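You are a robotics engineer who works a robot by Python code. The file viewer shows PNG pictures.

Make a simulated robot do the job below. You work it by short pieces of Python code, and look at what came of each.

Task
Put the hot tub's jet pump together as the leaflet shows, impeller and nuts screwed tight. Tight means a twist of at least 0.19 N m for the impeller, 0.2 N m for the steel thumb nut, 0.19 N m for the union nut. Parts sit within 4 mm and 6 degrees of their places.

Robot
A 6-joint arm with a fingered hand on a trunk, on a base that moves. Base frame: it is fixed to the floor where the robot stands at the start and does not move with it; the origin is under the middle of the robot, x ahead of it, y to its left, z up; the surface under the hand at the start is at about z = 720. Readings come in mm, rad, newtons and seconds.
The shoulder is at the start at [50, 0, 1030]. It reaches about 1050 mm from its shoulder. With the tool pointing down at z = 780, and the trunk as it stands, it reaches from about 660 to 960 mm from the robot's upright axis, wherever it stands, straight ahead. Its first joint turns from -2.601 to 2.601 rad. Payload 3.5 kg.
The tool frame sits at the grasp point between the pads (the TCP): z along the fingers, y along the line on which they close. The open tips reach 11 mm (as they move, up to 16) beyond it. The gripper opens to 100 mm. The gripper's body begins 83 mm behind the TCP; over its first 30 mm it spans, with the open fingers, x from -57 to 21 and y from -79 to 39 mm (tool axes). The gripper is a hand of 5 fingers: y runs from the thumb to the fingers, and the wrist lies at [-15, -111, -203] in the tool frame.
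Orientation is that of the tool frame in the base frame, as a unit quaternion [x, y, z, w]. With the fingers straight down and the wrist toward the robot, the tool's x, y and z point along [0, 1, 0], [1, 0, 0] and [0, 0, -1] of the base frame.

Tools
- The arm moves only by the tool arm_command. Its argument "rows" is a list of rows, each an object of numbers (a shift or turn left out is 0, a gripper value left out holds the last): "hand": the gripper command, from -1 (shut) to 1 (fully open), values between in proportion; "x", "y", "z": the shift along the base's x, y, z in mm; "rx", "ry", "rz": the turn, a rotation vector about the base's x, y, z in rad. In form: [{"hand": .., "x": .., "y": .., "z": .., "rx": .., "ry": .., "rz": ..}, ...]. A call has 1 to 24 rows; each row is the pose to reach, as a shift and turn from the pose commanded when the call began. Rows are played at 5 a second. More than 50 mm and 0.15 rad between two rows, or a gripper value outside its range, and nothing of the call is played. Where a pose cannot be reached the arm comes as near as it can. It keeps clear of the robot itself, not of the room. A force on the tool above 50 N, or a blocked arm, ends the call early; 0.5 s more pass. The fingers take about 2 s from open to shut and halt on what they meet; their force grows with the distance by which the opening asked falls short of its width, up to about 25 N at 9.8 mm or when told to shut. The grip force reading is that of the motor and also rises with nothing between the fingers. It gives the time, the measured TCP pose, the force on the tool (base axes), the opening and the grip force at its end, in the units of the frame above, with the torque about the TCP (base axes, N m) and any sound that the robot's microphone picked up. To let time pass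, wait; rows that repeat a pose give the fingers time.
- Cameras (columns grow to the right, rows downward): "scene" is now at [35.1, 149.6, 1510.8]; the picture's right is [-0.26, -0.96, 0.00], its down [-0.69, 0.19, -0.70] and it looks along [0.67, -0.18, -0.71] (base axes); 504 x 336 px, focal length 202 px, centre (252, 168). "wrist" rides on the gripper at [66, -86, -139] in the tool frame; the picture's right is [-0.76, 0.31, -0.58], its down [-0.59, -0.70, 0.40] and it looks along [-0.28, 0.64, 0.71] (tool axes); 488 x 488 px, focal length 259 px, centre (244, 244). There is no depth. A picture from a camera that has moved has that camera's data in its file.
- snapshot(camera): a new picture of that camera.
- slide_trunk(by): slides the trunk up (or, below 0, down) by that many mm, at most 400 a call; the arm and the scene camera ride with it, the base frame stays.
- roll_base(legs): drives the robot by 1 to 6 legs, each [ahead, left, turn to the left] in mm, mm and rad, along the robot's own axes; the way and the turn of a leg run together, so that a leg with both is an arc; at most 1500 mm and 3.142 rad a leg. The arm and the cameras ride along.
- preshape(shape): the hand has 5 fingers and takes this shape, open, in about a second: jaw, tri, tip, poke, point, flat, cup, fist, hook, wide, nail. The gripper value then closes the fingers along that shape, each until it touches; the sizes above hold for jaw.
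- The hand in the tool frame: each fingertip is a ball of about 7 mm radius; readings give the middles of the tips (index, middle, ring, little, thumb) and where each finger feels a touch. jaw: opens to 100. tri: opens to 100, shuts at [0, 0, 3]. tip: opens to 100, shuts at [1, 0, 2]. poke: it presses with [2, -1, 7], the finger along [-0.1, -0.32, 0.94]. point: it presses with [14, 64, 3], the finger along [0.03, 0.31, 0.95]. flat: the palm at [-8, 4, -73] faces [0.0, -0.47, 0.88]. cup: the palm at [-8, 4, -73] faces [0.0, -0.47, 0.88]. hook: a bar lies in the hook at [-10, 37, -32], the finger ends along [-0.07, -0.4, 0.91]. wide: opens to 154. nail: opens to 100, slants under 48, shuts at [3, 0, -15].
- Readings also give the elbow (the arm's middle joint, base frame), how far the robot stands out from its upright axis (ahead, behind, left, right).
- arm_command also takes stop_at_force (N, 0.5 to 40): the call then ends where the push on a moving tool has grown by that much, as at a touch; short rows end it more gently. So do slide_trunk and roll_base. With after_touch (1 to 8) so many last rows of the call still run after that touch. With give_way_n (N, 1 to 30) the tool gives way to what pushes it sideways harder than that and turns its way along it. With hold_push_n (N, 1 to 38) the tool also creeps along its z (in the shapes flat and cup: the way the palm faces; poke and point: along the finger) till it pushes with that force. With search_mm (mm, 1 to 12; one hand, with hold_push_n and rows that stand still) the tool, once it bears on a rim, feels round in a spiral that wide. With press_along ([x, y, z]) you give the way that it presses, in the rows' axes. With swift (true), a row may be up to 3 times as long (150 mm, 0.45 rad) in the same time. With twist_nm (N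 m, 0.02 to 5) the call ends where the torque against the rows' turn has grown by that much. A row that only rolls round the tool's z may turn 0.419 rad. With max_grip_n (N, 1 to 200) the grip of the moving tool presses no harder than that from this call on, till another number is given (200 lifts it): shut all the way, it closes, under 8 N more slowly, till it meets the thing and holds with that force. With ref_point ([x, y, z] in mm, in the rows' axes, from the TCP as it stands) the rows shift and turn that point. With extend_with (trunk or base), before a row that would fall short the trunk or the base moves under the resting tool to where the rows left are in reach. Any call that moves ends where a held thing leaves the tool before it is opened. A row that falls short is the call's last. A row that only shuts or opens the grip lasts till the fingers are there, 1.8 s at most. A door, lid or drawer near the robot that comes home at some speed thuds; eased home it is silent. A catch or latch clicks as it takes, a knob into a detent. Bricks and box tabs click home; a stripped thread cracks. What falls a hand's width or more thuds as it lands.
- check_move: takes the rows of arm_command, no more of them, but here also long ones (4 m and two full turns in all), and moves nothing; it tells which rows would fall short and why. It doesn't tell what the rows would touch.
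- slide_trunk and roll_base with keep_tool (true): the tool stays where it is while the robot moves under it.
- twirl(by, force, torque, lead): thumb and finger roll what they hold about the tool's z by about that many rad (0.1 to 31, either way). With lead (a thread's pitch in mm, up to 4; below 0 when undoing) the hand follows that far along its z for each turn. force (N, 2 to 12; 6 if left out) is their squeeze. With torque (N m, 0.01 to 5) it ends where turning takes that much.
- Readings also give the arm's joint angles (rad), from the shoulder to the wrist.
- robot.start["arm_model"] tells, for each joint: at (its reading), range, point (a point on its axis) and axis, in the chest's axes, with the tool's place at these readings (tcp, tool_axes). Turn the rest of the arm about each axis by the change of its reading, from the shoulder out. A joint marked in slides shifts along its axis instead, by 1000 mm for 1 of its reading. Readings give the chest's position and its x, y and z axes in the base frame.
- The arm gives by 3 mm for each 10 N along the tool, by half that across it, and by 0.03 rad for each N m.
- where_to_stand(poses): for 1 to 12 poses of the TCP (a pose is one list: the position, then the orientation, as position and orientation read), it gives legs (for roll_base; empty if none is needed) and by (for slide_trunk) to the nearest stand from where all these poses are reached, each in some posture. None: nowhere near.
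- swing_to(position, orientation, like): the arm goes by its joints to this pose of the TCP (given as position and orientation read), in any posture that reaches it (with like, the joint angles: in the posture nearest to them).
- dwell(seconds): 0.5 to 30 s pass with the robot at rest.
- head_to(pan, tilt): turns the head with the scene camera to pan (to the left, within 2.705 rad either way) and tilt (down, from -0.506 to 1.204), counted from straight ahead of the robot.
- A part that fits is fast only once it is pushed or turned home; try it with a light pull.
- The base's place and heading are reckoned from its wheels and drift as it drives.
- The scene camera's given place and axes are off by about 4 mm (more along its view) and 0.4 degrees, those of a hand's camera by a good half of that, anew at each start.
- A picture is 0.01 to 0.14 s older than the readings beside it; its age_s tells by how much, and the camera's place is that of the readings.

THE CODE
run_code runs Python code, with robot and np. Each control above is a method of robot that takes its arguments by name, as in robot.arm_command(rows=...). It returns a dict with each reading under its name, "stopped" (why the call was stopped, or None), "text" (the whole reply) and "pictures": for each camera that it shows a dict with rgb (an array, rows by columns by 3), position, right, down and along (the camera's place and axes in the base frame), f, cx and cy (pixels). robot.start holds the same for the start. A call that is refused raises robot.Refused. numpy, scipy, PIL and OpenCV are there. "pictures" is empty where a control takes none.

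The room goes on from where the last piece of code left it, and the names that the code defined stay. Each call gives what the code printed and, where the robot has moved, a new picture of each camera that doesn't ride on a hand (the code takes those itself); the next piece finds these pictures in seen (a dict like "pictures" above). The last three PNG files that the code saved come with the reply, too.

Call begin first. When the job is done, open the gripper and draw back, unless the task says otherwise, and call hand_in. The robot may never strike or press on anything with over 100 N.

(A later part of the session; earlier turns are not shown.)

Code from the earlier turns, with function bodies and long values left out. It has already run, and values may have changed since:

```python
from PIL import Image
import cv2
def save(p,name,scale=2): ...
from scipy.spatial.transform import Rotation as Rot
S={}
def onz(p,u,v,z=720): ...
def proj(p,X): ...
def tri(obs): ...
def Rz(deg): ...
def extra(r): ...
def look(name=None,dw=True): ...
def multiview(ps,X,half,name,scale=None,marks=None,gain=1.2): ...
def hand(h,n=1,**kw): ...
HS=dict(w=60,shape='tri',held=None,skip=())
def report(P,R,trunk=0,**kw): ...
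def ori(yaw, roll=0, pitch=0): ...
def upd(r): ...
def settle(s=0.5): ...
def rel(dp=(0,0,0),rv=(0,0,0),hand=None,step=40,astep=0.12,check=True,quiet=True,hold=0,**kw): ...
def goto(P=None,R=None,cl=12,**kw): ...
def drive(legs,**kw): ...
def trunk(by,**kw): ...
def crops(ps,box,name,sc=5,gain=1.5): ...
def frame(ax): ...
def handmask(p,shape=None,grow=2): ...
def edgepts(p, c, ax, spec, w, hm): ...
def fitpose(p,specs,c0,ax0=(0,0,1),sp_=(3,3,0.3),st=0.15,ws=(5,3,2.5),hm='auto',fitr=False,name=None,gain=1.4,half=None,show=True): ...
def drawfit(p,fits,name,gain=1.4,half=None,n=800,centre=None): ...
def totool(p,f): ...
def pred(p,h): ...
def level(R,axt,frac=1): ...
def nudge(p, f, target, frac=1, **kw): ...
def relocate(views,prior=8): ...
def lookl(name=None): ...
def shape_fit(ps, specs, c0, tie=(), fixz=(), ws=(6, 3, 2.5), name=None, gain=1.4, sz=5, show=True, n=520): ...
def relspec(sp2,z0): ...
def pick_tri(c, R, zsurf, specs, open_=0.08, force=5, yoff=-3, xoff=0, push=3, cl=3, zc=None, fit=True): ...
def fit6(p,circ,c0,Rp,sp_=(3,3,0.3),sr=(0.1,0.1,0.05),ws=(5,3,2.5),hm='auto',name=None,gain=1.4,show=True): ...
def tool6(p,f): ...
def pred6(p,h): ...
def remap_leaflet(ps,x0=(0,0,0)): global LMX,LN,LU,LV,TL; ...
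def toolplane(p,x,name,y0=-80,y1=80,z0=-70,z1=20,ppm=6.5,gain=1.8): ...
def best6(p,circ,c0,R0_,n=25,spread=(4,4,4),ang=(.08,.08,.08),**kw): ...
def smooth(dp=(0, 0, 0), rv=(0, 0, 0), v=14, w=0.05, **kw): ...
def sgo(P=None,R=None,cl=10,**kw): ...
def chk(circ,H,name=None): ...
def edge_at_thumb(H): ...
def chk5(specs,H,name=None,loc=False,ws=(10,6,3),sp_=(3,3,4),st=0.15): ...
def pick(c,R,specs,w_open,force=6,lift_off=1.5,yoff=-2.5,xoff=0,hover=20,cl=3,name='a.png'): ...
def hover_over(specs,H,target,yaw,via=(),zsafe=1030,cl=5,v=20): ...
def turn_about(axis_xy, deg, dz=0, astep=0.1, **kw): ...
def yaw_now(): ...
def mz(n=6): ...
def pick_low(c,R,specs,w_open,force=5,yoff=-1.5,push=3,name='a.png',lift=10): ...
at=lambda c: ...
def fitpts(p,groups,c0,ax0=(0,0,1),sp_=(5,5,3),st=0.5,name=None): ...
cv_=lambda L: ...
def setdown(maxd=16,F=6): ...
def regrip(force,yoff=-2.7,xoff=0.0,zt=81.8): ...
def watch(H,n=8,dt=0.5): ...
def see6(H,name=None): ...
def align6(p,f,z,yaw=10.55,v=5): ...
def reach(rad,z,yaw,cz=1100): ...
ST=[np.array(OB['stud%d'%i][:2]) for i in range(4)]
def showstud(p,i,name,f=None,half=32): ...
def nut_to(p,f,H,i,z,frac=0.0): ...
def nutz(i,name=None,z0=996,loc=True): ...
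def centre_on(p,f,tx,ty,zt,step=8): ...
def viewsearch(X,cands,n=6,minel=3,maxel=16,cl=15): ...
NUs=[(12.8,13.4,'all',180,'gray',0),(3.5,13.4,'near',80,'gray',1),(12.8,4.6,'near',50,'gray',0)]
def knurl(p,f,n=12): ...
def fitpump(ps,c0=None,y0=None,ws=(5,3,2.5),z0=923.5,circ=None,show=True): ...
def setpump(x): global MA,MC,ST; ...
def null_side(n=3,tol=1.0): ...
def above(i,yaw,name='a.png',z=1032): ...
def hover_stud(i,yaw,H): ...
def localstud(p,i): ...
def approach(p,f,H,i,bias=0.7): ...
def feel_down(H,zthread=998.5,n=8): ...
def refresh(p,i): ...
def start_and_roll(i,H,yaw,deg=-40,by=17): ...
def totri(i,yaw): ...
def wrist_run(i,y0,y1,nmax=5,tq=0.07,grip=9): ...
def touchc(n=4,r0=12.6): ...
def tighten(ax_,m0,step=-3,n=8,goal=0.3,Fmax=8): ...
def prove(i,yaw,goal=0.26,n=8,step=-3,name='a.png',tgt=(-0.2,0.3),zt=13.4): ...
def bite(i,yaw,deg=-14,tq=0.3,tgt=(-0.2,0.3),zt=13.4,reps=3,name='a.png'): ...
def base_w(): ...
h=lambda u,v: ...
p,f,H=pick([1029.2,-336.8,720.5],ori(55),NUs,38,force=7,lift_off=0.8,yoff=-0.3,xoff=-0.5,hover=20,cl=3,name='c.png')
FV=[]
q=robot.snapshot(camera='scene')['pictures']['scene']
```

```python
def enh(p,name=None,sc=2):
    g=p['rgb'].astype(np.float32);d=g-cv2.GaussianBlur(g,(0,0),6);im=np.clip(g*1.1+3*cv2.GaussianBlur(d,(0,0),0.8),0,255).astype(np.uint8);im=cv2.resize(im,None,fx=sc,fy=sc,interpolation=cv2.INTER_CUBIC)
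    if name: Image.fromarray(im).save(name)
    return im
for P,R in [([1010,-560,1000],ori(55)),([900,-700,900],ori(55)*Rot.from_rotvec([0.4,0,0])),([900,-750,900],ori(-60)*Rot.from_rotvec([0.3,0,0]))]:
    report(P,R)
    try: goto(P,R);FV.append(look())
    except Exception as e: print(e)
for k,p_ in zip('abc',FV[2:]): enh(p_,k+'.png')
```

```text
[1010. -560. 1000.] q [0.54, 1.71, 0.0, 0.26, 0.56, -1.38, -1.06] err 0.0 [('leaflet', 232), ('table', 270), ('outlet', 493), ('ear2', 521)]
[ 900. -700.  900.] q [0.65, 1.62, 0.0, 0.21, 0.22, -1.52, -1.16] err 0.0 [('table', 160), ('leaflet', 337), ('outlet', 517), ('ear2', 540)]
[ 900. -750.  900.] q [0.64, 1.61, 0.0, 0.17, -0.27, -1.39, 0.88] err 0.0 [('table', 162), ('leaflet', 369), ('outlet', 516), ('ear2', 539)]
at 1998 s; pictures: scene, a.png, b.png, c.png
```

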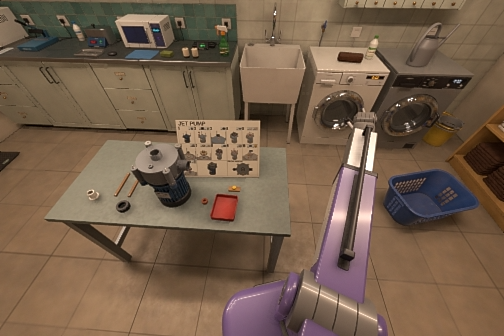

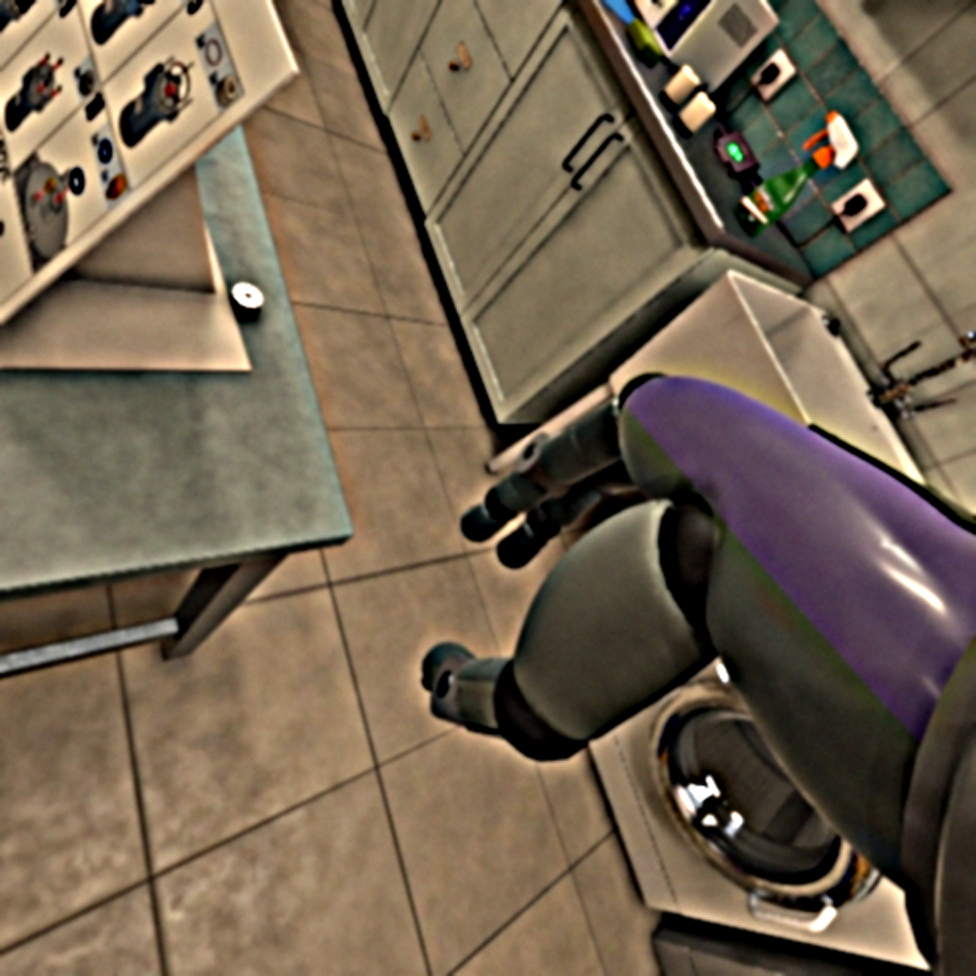

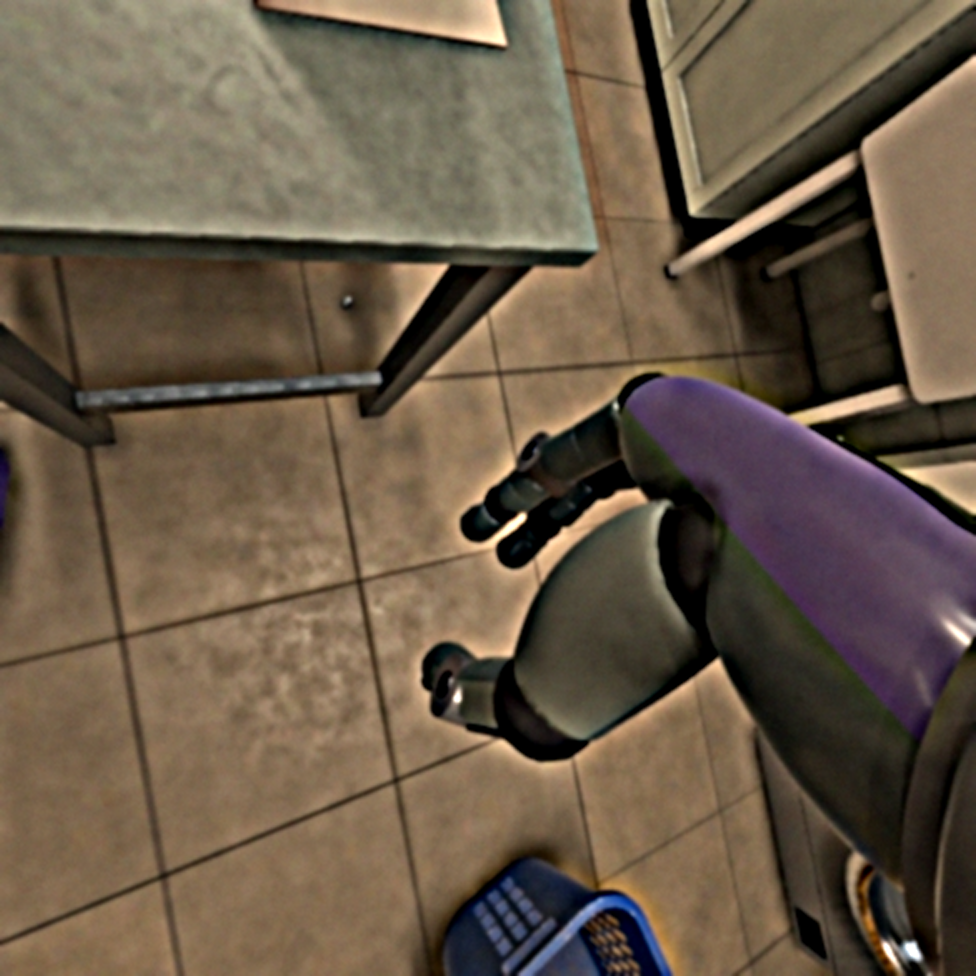

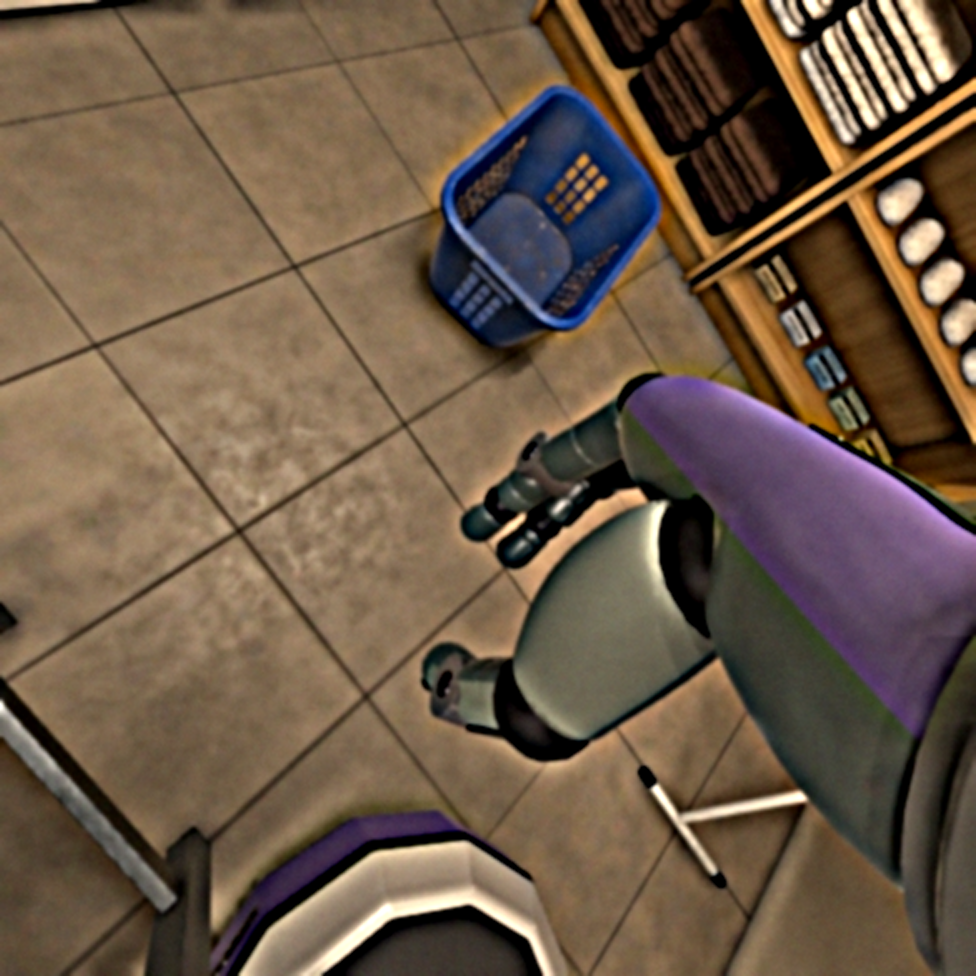

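```python
p=FV[3];NF=onz(p,*h(347,301),8);print(NF)
print('leg foot far-right',onz(p,*h(362,416),0),onz(p,*h(382,414),0),'near-right',onz(p,*h(115,442),0),onz(p,*h(88,446),0))
print('rail end',tri([(FV[3],*h(378,380)),(FV[2],*h(175,628)),(FV[0],*h(95,642))]))
print('foot',tri([(FV[3],*h(382,414)),(FV[2],*h(187,655))]))
print('table corner',onz(p,*h(597,250),720.5),tri([(FV[3],*h(597,250)),(FV[2],*h(351,535)),(FV[0],*h(274,456))]))
print('sink legs',onz(FV[1],*h(62,182),0),onz(FV[1],*h(293,309),0),'washer',onz(FV[1],*h(342,333),0),onz(FV[1],*h(520,430),0),'counter corner',onz(FV[0],*h(324,258),0),onz(FV[0],*h(70,8),0),onz(FV[2],*h(345,40),0))
print('basket',onz(FV[4],*h(490,345),0),onz(FV[4],*h(430,280),0),onz(FV[4],*h(442,195),300),onz(FV[4],*h(555,328),300))
crops([p],(140,120,210,180),'a.png',sc=12,gain=1.8)
```

```text
[ 990.3 -185.2    8. ]
leg foot far-right [1023.7 -423.1    0. ] [1065.1 -415.4    0. ] near-right [ 604.9 -503.     0. ] [ 567.6 -512.1    0. ]
rail end (array([1013.5, -407.9,  201.9]), [[0.1, 0.1], [-0.6, -0.1], [0.5, -0.3]])
foot (array([1053.5, -427.8,   50.6]), [[-0.1, -0.1], [0.1, 0.1]])
table corner [1086.8 -439.1  720.5] (array([1088.1, -437.8,  718.7]), [[-0.0, -0.0], [0.1, -0.1], [-0.0, 0.1]])
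sink legs [1873.    52.9    0. ] [1965.3 -436.     0. ] washer [1998.9 -561.9    0. ] [ 2115.7 -1152.3     0. ] counter corner [1960.4  195.7    0. ] [1779.9  982.4    0. ] [1563.1 2025.7    0. ]
basket [ 1204.7 -1454.4     0. ] [ 1396.8 -1374.2     0. ] [ 1411.5 -1277.8   300. ] [ 1121.2 -1392.1   300. ]
at 1998 s; pictures: a.png
```

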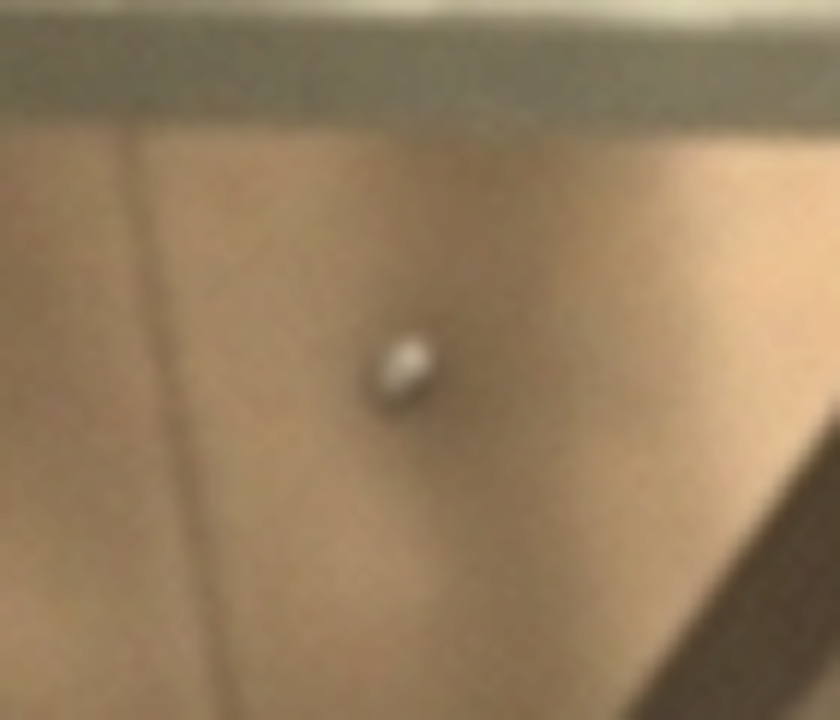

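```python
goto([860,-620,1140],ori(0))
ims=[]
for pan in (-2.6,-1.6,2.6,1.6):
    r=upd(robot.head_to(pan=pan,tilt=0.8));ims.append(robot.snapshot(camera='scene')['pictures']['scene']['rgb'])
upd(robot.head_to(pan=-0.2,tilt=0.85))
Image.fromarray(np.vstack([np.hstack(ims[:2]),np.hstack(ims[2:])])).save('a.png');print(base_w())
```

```text
(array([ 182.2, -616.7]), np.float64(25.999726970527014))
at 2013 s; pictures: scene, a.png
```

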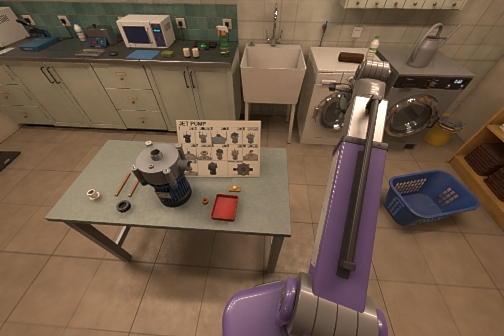

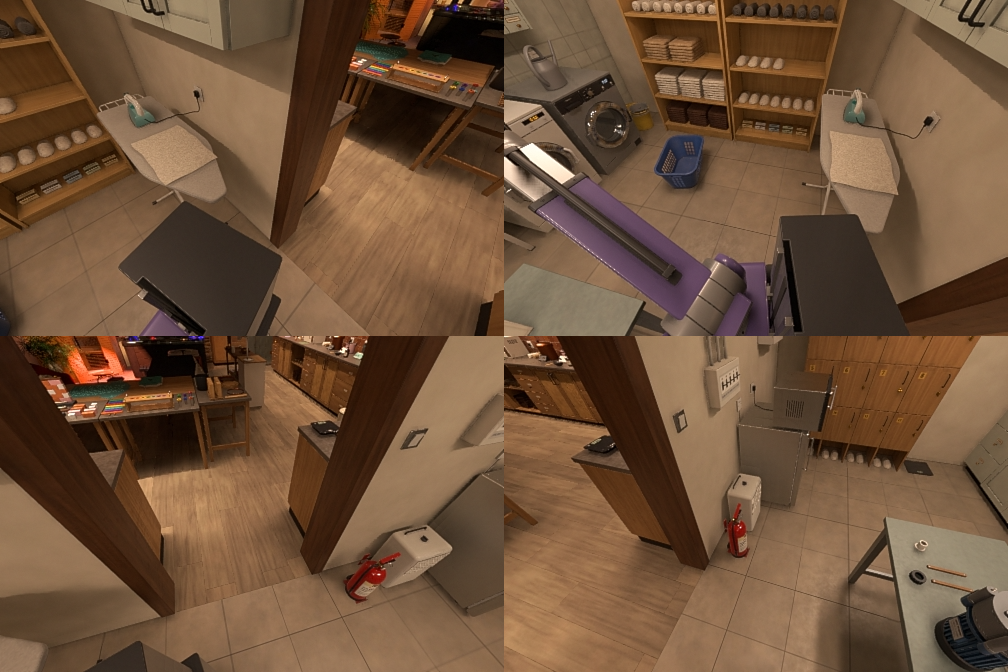

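```python
def scene():
    q=dict(robot.snapshot(camera='scene')['pictures']['scene'])
    q['position']=S['Rd'].apply(np.array(q['position'],float))+S['td']
    for k in ('right','down','along'): q[k]=S['Rd'].apply(np.array(q[k],float))
    return q
upd(robot.head_to(pan=2.6,tilt=0.8));q=scene();upd(robot.head_to(pan=-0.2,tilt=0.85))
for n_,(u,v) in dict(rpost=(175,612-336),rpost2=(163,570-336),lpost=(312,573-336),lpost2=(301,555-336),ext=(357,601-336),cab=(290,508-336)).items(): print(n_,onz(q,u,v,0))
```

```text
rpost [-516.7 -988.5    0. ]
rpost2 [ -851.  -1144.5     0. ]
lpost [-718.1   77.8    0. ]
lpost2 [-888.2   30.2    0. ]
ext [-475.5  347.3    0. ]
cab [-1452.2    56.9     0. ]
at 2019 s; pictures: scene
```

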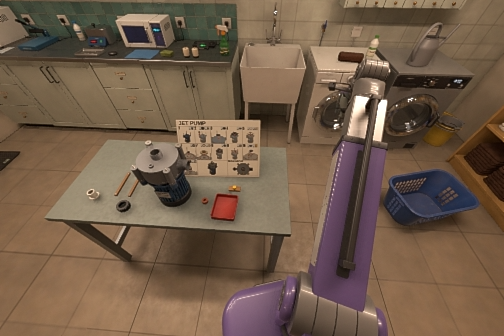

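```python
def drive_to(x,y,hd=None):
    c,h0=base_w();d=Rz(-h0).apply([x-c[0],y-c[1],0]);legs=[[float(d[0]),float(d[1]),0]]
    if hd is not None and abs(hd-h0)>0.5: legs.append([0,0,float(np.radians(hd-h0))])
    r=drive(legs);print(base_w(),S['cp'],yaw_now());return r
drive_to(-260,-400,10.5)
c,h0=base_w();P=np.r_[c+670*np.array([np.cos(np.radians(-12)),np.sin(np.radians(-12))]),900];print(P)
goto(P,ori(-12),cl=None)
```

```text
t 2022.9 pos [ 382.6 -574.1 1139.9] F [-0.3, -0.3, -0.8] M [0.01, -0.01, 0.02] w 37.5 g 0.0 stop None []
[-266.7, -408.0, 0.211]
(array([-270. , -392.3]), np.float64(10.703721985154656)) [ 382.7 -572.9 1139.5] -15.331688136899759
[ 385.4 -531.6  900. ]
at 2027 s; pictures: scene
```

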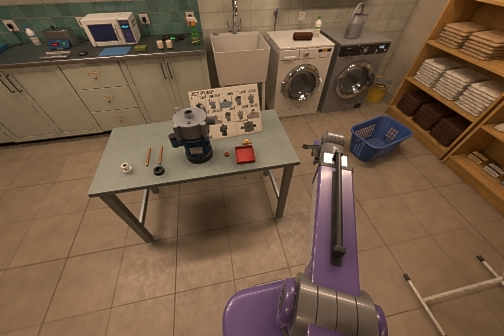

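```python
trunk(-300,stop_at_force=8);trunk(-290,stop_at_force=8)
print(S['r']['trunk travel left (down, up)'],S['r']['chest position'],S['r']['stands out'],S['r']['elbow'])
c,h0=base_w();P=np.r_[c+670*np.array([np.cos(np.radians(9)),np.sin(np.radians(9))]),250]
goto(P,ori(15),cl=None);p=look();enh(p,'a.png');print(proj(p,NF))
upd(robot.head_to(pan=0,tilt=0.6));q=scene();Image.fromarray(cv2.resize(q['rgb'],None,fx=2,fy=2,interpolation=cv2.INTER_CUBIC)).save('b.png')
```

```text
t 2045.8 pos [ 386.  -532.8  601.8] F [0.5, -0.6, 0.3] M [0.0, 0.02, -0.02] w 37.5 g 0.1 stop None []
t 2064.9 pos [ 385.3 -533.   310.3] F [-1.1, 0.3, 0.5] M [0.02, 0.01, 0.01] w 37.5 g 0.1 stop None []
[-5.0, 705.0] [-270.7 -392.2  511.8] [673.0, 338.0, 310.0, 327.0] [180.6, -503.6, 512.2]
[274.9 152.7]
at 2070 s; pictures: scene, a.png, b.png
```

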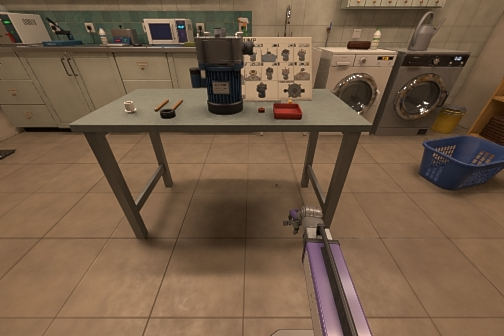

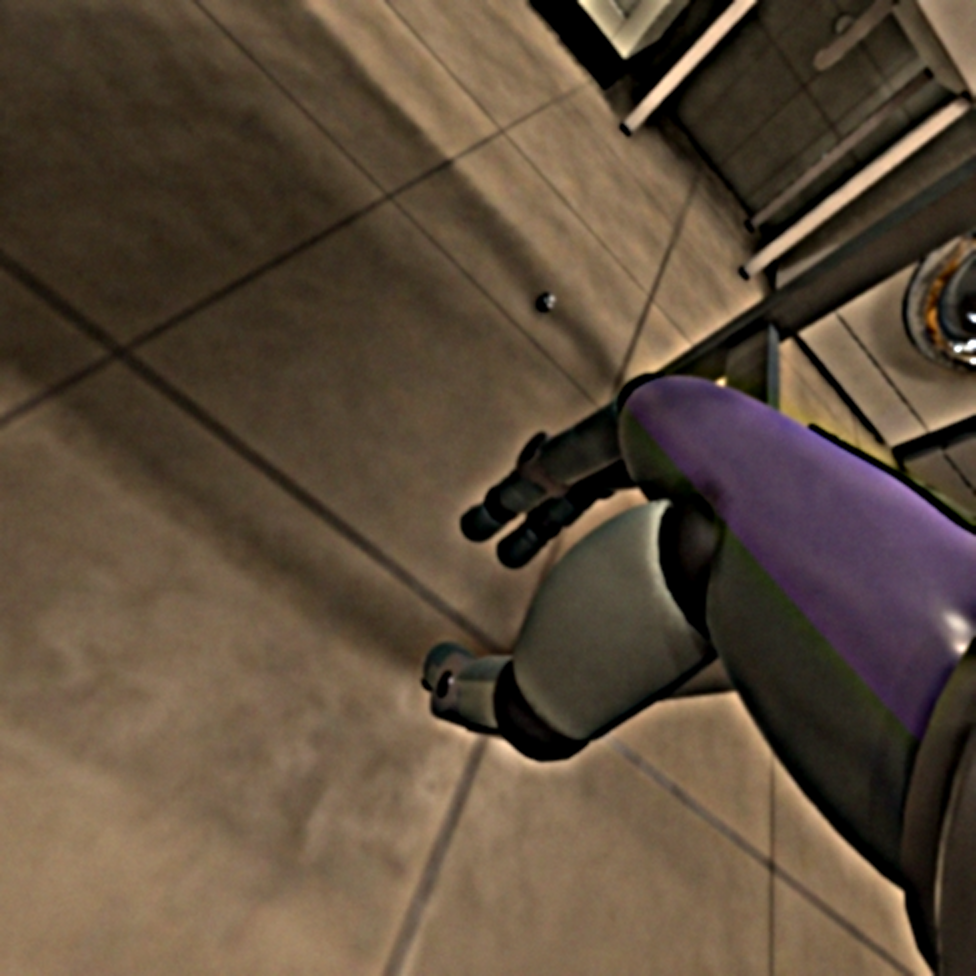

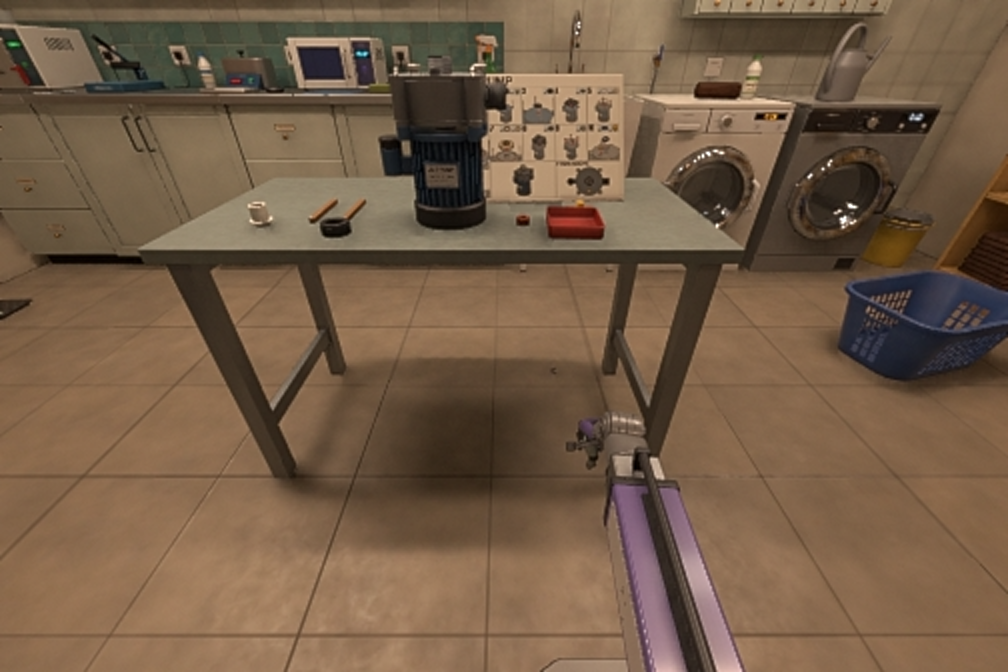

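```python
goto(S['cp']+[0,0,-130],ori(10),cl=None)
drive([[425,0,0]],stop_at_force=8);print(base_w(),S['cp'],S['r']['elbow'],S['r']['stands out'])
UV=[]
for P,y in [([930,-200,90],10),([960,-215,55],35),([965,-160,55],-25)]:
    goto(P,ori(y),cl=None);UV.append(look())
multiview(UV,NF,45,'a.png',gain=2.0);save(UV[0],'b.png')
```

```text
t 2080.8 pos [ 817.6 -207.   118.8] F [-0.6, 0.3, -0.2] M [0.01, 0.0, 0.0] w 37.5 g 0.1 stop None []
[155.4, -320.0, 0.212]
(array([ 156.8, -309.8]), np.float64(10.726140351776337)) [ 817.5 -207.1  118.8] [612.9, -251.9, 359.1] [728.0, 331.0, 310.0, 310.0]
at 2089 s; pictures: scene, a.png, b.png
```

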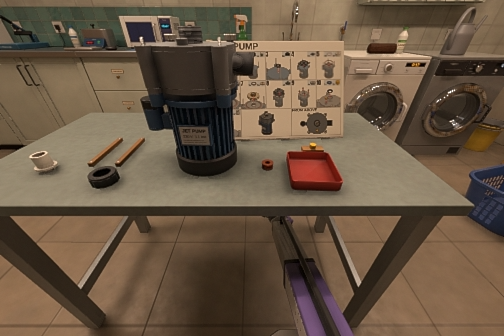

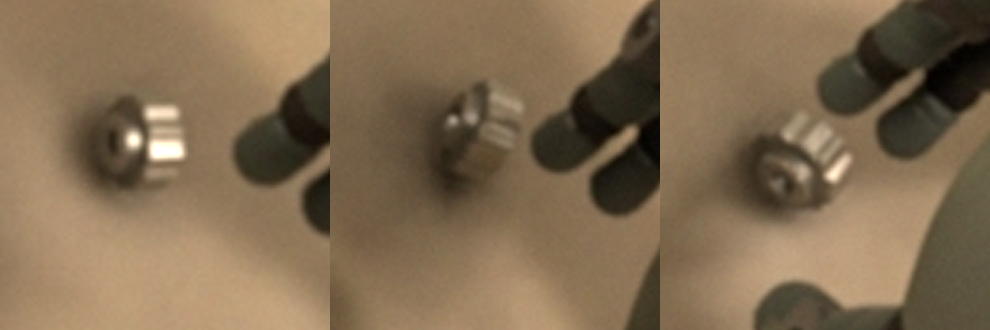

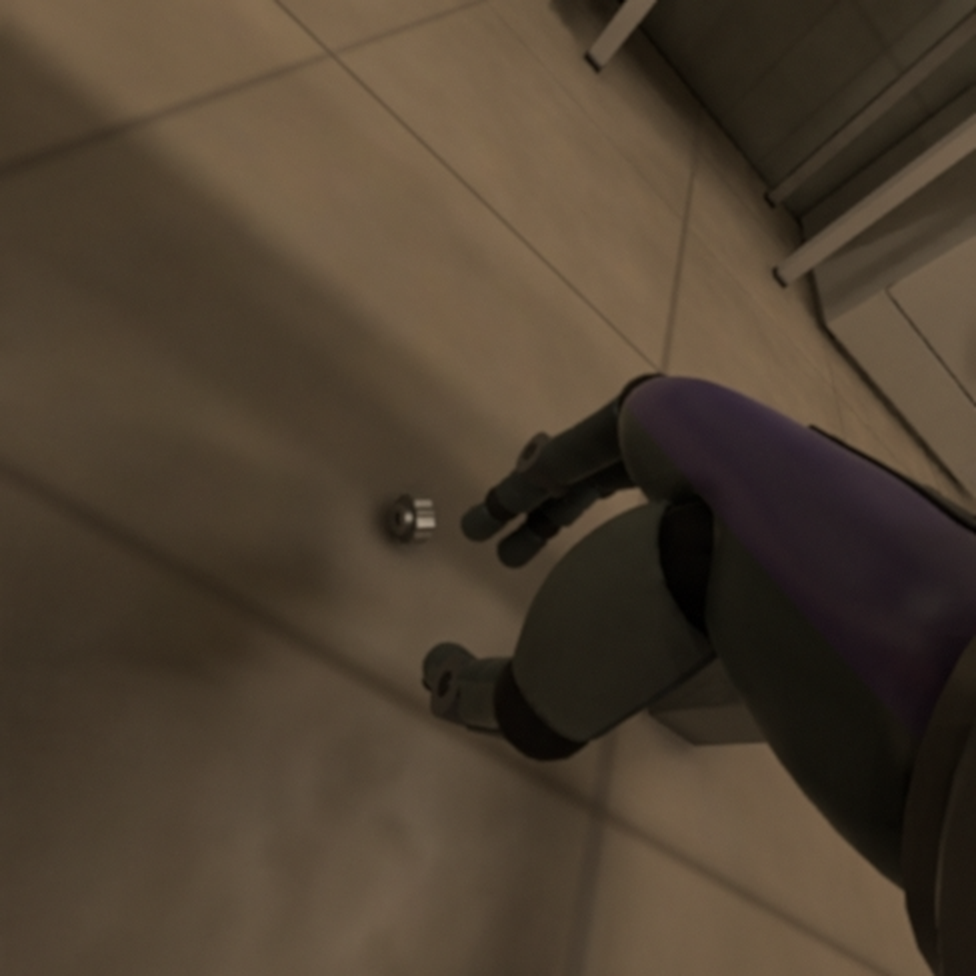

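```python
def tile(p,X,half,uv,n=330): return proj(p,np.array(X,float))+(np.array(uv)-n/2)/(n/(2*half))
X,e_=tri([(UV[0],*tile(UV[0],NF,45,(113,140))),(UV[1],*tile(UV[1],NF,45,(123,125))),(UV[2],*tile(UV[2],NF,45,(123,184)))]);print(X,e_)
ims=[]
def drawnut(p,c,ax,half=24,n=480,gain=2.2):
    e=dict(c=np.array(c,float),ax=np.array(ax,float),r=[7,3,12.8,12.8],specs=[(7,0),(3,0),(12.8,4),(12.8,13)],E=[(None,[])]*4)
    return drawfit(p,[e],None,gain,half=half,n=n,centre=proj(p,e['c']+6*e['ax']))
rows=[]
for a in (-60,-75):
    ax=[np.cos(np.radians(a)),np.sin(np.radians(a)),0];rows.append(np.hstack([drawnut(p_,X,ax) for p_ in UV]))
Image.fromarray(np.vstack(rows)).save('a.png')
```

```text
[ 983.1 -171.4    9.6] [[1.5, 1.4], [-0.6, -1.5], [-0.9, -0.1]]
at 2089 s; pictures: a.png
```

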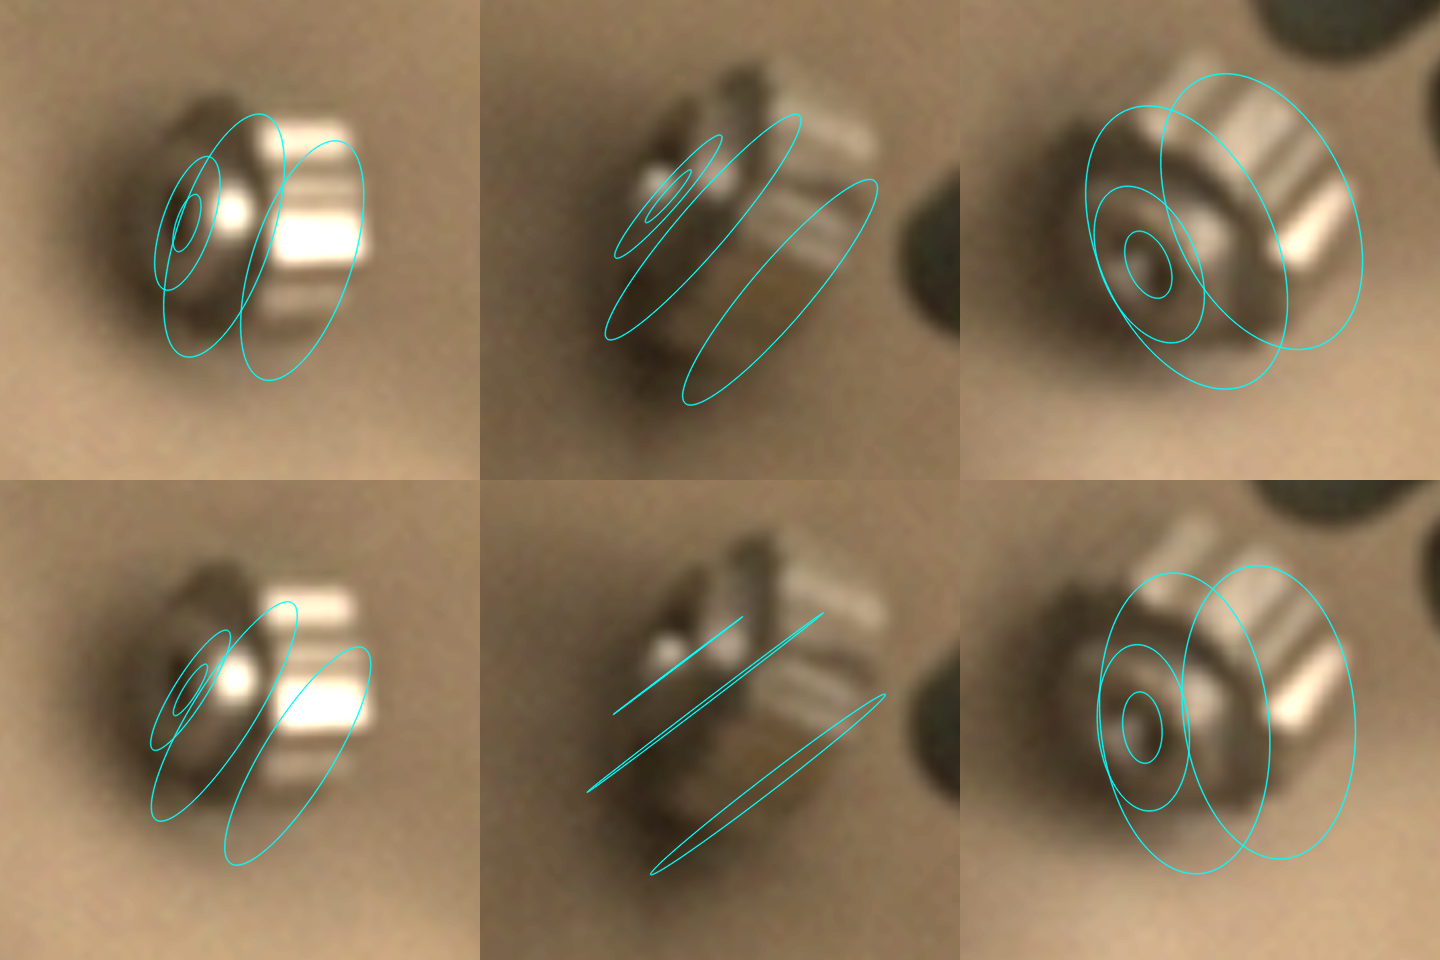

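```python
rows=[]
for a,c_ in ((-43,[982.5,-171,12]),(-38,[982.5,-171.5,12])):
    ax=[np.cos(np.radians(a)),np.sin(np.radians(a)),0];rows.append(np.hstack([drawnut(p_,c_,ax) for p_ in UV]))
Image.fromarray(np.vstack(rows)).save('a.png')
goto([925,-130,30],ori(-20),cl=None);r=rel([0,0,-25],step=1.2,stop_at_force=2.5);print(r['position']);rel([0,0,35],step=10);
```

```text
t 2094.9 pos [ 923.7 -130.4   12.3] F [-0.2, 0.3, 1.5] M [0.0, 0.03, 0.04] w 38.9 g 0.0 stop stopped in row 18: the force on the tool changed by as much as was asked; the commanded pose now lies on the row's line, as far along as the tool got ['touch: [-, -, -, -, [3.6, -29.6, 11.5]]', "stopped in row 18: the force on the tool changed by as much as was asked; the commanded pose now lies on the row's line, as far along as the tool got"]
[ 923.7 -130.4   12.3]
at 2096 s; pictures: scene, a.png
```

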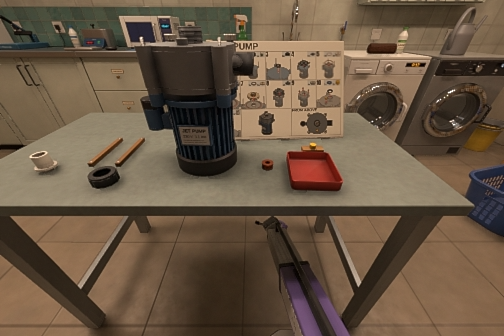

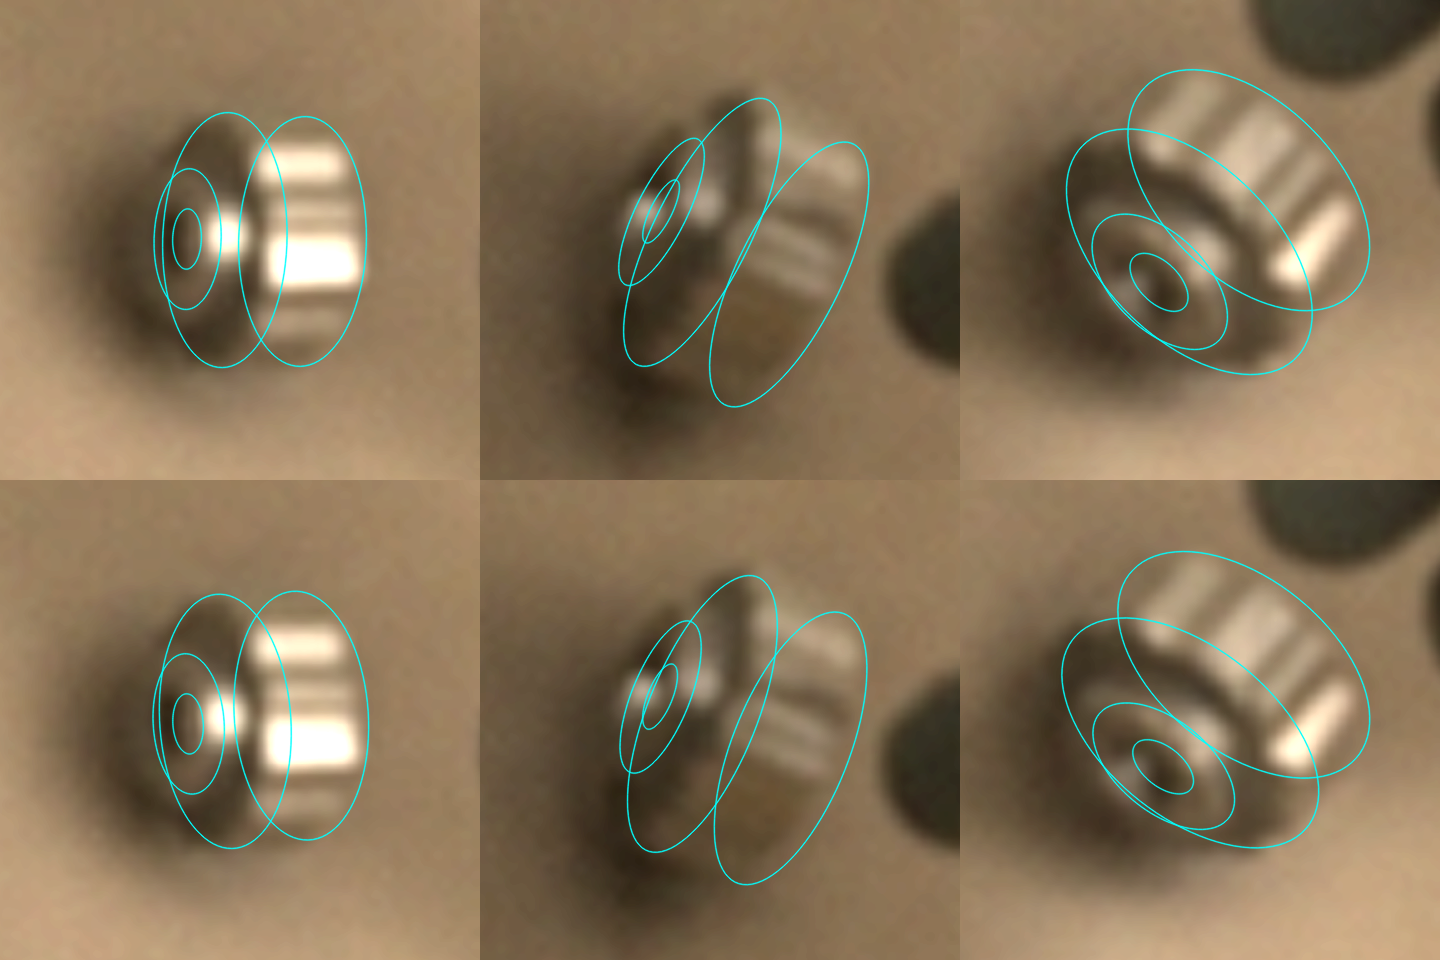

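```python
u=np.array([np.cos(np.radians(-41)),np.sin(np.radians(-41)),0]);hand(0.4,3);settle();print(S['r']['fingertips'])
ft=np.array(S['r']['fingertips']);yf=ft[:2,1].mean()-7.3
P=np.array([992.3,-179.7,24.5])-(yf-6)*u+ori(-41).apply([0.5,0,0])
goto(P+[0,0,35],ori(-41),cl=None);rel([0,0,-35],step=4,stop_at_force=3);p0=look()
rel(-u*17,step=1.5,stop_at_force=3);settle();upd(robot.dwell(seconds=1));print(extra(S['r']));p1=look()
rel([0,0,25],step=8);p2=look()
multiview([p0,p1,p2],[978,-167,8],55,'a.png',gain=2.0)
```

```text
[[8.4, 41.6, 4.2], [-9.3, 42.2, 2.0], [-23.7, -16.6, -41.4], [-33.1, -15.1, -49.5], [-0.1, -41.4, 3.2]]
[]
at 2109 s; pictures: scene, a.png
```

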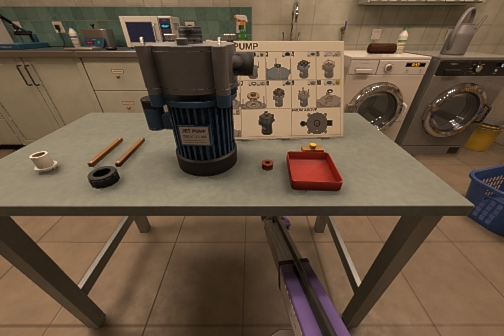

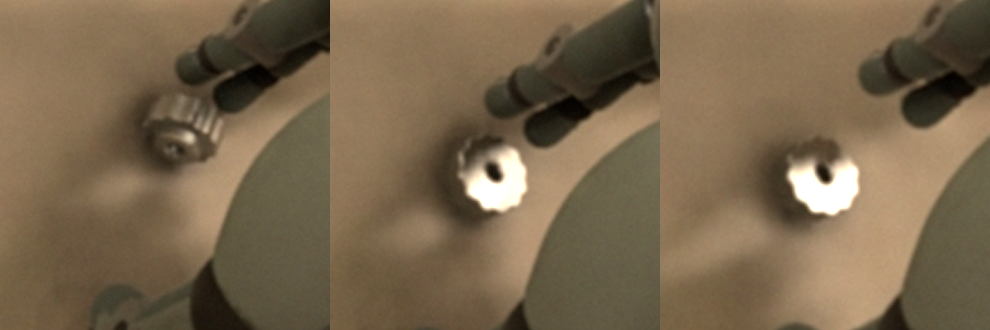

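```python
NUs=[(12.8,13.0,'all',180,'gray',0),(3.5,13.0,'near',80,'gray',1),(12.8,4.0,'near',50,'gray',0)]
def pick_nut(c,R,force=7,xoff=0.1,yoff=-0.3,cl=None,hover=20,wopen=38):
    c=np.array(c,float);off=np.array([xoff,yoff,0.]);hh=wopen/50-1
    P=c-R.apply(off);P[2]=c[2]+12.2+hover
    hand(hh,2,max_grip_n=200);settle();HS['w']=wopen
    goto(P,R,cl=cl);p=look()
    f=fitpose(p,NUs,c,sp_=(3,3,0.3),st=0.001,ws=(7,4,2.5));d=f['c']-(p['Pt']+p['Rt'].apply(off));assert np.linalg.norm(d[:2])<6,d
    r=rel([d[0],d[1],-hover+5],step=5,stop_at_force=3)
    r=rel([0,0,-9],step=0.8,stop_at_force=2.5);rel([0,0,0.9]);settle()
    for k in range(4):
        p0=look(dw=False);f=fitpose(p0,NUs,f['c'],sp_=(3,3,0.1),st=0.001,show=False);h0=totool(p0,f)[0];print('before',h0)
        d=np.r_[h0[:2]-off[:2],0]
        if abs(d[0])>0.5 or abs(d[1])>1: rel(S['cR'].apply(d));settle()
        hand(-1,5,max_grip_n=force)
        for j in range(8):
            r=upd(robot.dwell(seconds=0.5))
            if r['grip_force']>force-0.6: break
        o=touchc(4);p1=look();f=fitpose(p1,NUs,f['c'],sp_=(3,3,0.05),st=0.02,ws=(5,3,2.5),show=False);H=totool(p1,f)
        print('gripped',H[0].round(1),None if o is None else o[1].round(1).tolist(),S['r']['gripper_width'],S['r']['grip_force'])
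        if o is not None and abs(o[1][2,0]-0.1)<1.3 and abs(H[0][0])<1.4: break
        hand(hh,3,max_grip_n=200);settle()
    else: raise RuntimeError('no centred grip')
    smooth([0,0,8],v=2)
    return chk5(NUs,H,name='c.png',ws=(3,2.5),sp_=(1,1,0.5),st=0.03)
X=onz(p2,*tile(p2,[978,-167,8],55,(163,175)),13);print(X)
p,f,H=pick_nut([X[0],X[1],0],ori(-10))
for d in ([-40,-8,0],[-40,-8,0]):
    smooth(d,v=10);p,f,H=chk5(NUs,H,ws=(3,2.5),sp_=(1,1,0.5),st=0.03)
```

```text
[ 974.2 -162.1   13. ]
c [973.15, -162.97, -0.02] tilt deg [-0.0, -0.0] r  76 / 83 med 0.22
t 2118.1 pos [ 974.7 -163.3   11.6] F [-0.6, -0.8, 0.1] M [0.01, 0.03, 0.0] w 38.6 g 0.1 stop stopped in row 10: the force on the tool changed by as much as was asked; the commanded pose now lies on the row's line, as far along as the tool got ['touch: [-, -, -, -, [3.8, -29.1, 11.9]]', "stopped in row 10: the force on the tool changed by as much as was asked; the commanded pose now lies on the row's line, as far along as the tool got"]
before [ 0.1 -0.7 12.3]
gripped [ 0.7 -1.  12.3] [[7.4, 10.2, 3.7], [-5.9, 10.2, 3.0], [1.1, -14.0, 3.4]] 19.2 5.1
c [973.94, -162.29, 8.14] tilt deg [0.3, -0.9] r  55 / 82 med 0.43
  in hand [1.09, -1.15, 12.41] [-0.9  0.2] [0.05, 0.54, -0.44] 19.2 4.6 ['touch: [[8.1, 10.8, 3.8], [-5.0, 9.5, 2.8], -, -, [1.9, -13.6, 2.9]]']
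c [933.66, -169.75, 7.71] tilt deg [0.3, -1.8] r  67 / 83 med 0.35
  in hand [0.89, -0.61, 12.3] [-1.7  0.4] [-0.15, -0.12, 0.31] 20.8 5.5 ['touch: [[8.0, 11.1, 4.2], [-6.1, 9.3, 3.1], -, -, [1.4, -13.9, 3.5]]']
c [892.81, -179.03, 7.17] tilt deg [0.1, -2.2] r  59 / 79 med 0.53
  in hand [0.89, -1.0, 12.4] [-2.1  0.3] [-0.04, -0.35, -0.73] 19.1 4.8 ['touch: [[8.7, 10.0, 3.9], [-6.1, 9.1, 3.4], -, -, [1.2, -13.8, 2.7]]']
at 2135 s; pictures: scene, c.png
```

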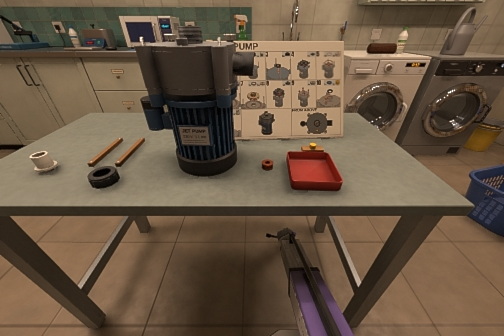

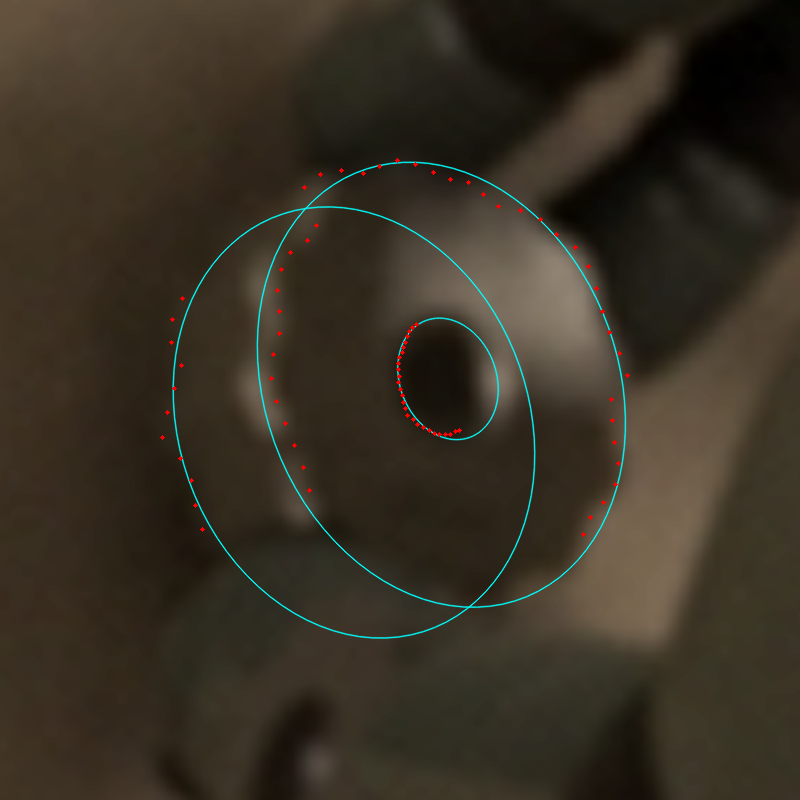

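```python
r=rel([0,0,-10],step=0.8,stop_at_force=1.5);hand(-0.24,3,max_grip_n=200);settle()
def regrip_nut(c,force=7,off=(0.1,-0.3),zt=11.0,tries=4):
    f=dict(c=np.array(c,float))
    for k in range(tries):
        p0=look();f=fitpose(p0,NUs,f['c'],sp_=(3,3,0.1),st=0.001,show=False);h0=totool(p0,f)[0];print('before',h0,S['r']['mean force'])
        d=np.r_[h0[:2]-off,0]
        if abs(d[0])>0.5 or abs(d[1])>1:
            up=max(0,12.8-h0[2]);rel([0,0,up]);rel(S['cR'].apply(d));rel([0,0,-up])
        rel([0,0,np.clip(zt-h0[2],-2,2)]);settle();print('   F',S['r']['mean force'])
        hand(-1,5,max_grip_n=force);upd(robot.dwell(seconds=1))
        o=touchc(4);p1=look();f=fitpose(p1,NUs,f['c'],sp_=(3,3,0.05),st=0.02,ws=(5,3,2.5),show=False);H=totool(p1,f)
        print('gripped',H[0].round(1),None if o is None else o[1].round(1).tolist(),S['r']['gripper_width'],S['r']['grip_force'],extra(S['r']))
        if o is not None and abs(o[1][2,0]-0.1)<1.5 and abs(H[0][0])<1.4 and S['r']['grip_force']>force-0.8: return H
        if k<tries-1: hand(-0.24,3,max_grip_n=200);settle()
    return H
H=regrip_nut([*f['c'][:2],0])
smooth([0,0,8],v=2);p,f,H=chk5(NUs,H,name='c.png',ws=(3,2.5),sp_=(1,1,0.5),st=0.03)
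```

```text
t 2137.9 pos [ 893.9 -178.2   12.3] F [-0.7, 0.5, 0.6] M [0.02, -0.03, 0.0] w 19.5 g 6.1 stop stopped in row 13: the force on the tool changed by as much as was asked; the commanded pose now lies on the row's line, as far along as the tool got ['touch: [[6.6, 11.2, 4.0], [-6.0, 10.5, 2.7], -, -, [1.1, -12.8, 3.2]]', "stopped in row 13: the force on the tool changed by as much as was asked; the commanded pose now lies on the row's line, as far along as the tool got"]
before [ 0.9 -0.8 12. ] [-0.15, 0.24, -0.16]
   F [0.42, 0.46, 1.21]
gripped [ 1.3 -2.  11.3] [[8.0, 9.0, 3.8], [-5.8, 8.0, 3.2], [1.6, -16.0, 3.8]] 19.7 7.0 ['touch: [[8.2, 8.6, 4.6], [-6.0, 8.3, 3.1], -, -, [1.7, -16.1, 4.2]]']
before [ 1.1 -2.2 11.8] [0.21, 0.02, 0.95]
   F [0.19, -0.09, 2.24]
gripped [ 1.3 -3.1 11.7] [[7.9, 8.8, 2.9], [-6.2, 6.2, 3.9], [2.2, -17.2, 5.2]] 16.0 7.2 ['touch: [[6.4, 9.0, 2.7], [-5.7, 5.3, 3.8], -, -, [0.5, -16.9, 4.8]]']
before [ 1.2 -1.8 11.4] [1.48, -0.41, 2.45]
   F [-0.36, -0.16, 4.99]
gripped [ 1.4  4.7 11.8] [[6.2, 4.0, 3.3], [-8.3, 5.9, 4.0], [1.2, -22.1, 8.1]] 13.6 6.8 ['touch: [[7.1, 3.5, 2.5], [-8.2, 6.0, 3.5], -, -, [0.2, -21.6, 7.3]]']
c [895.17, -174.03, 5.41] tilt deg [0.3, 0.7] r  34 / 77 med 1.12
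  in hand [2.46, 4.51, 11.96] [0.7 0.1] [-0.12, 0.11, -0.46] 17.1 5.2 ['touch: [[6.5, 4.7, 3.2], [-7.8, 7.6, 4.5], -, -, [-2.2, -16.6, 3.6]]']
at 2174 s; pictures: scene, c.png
```

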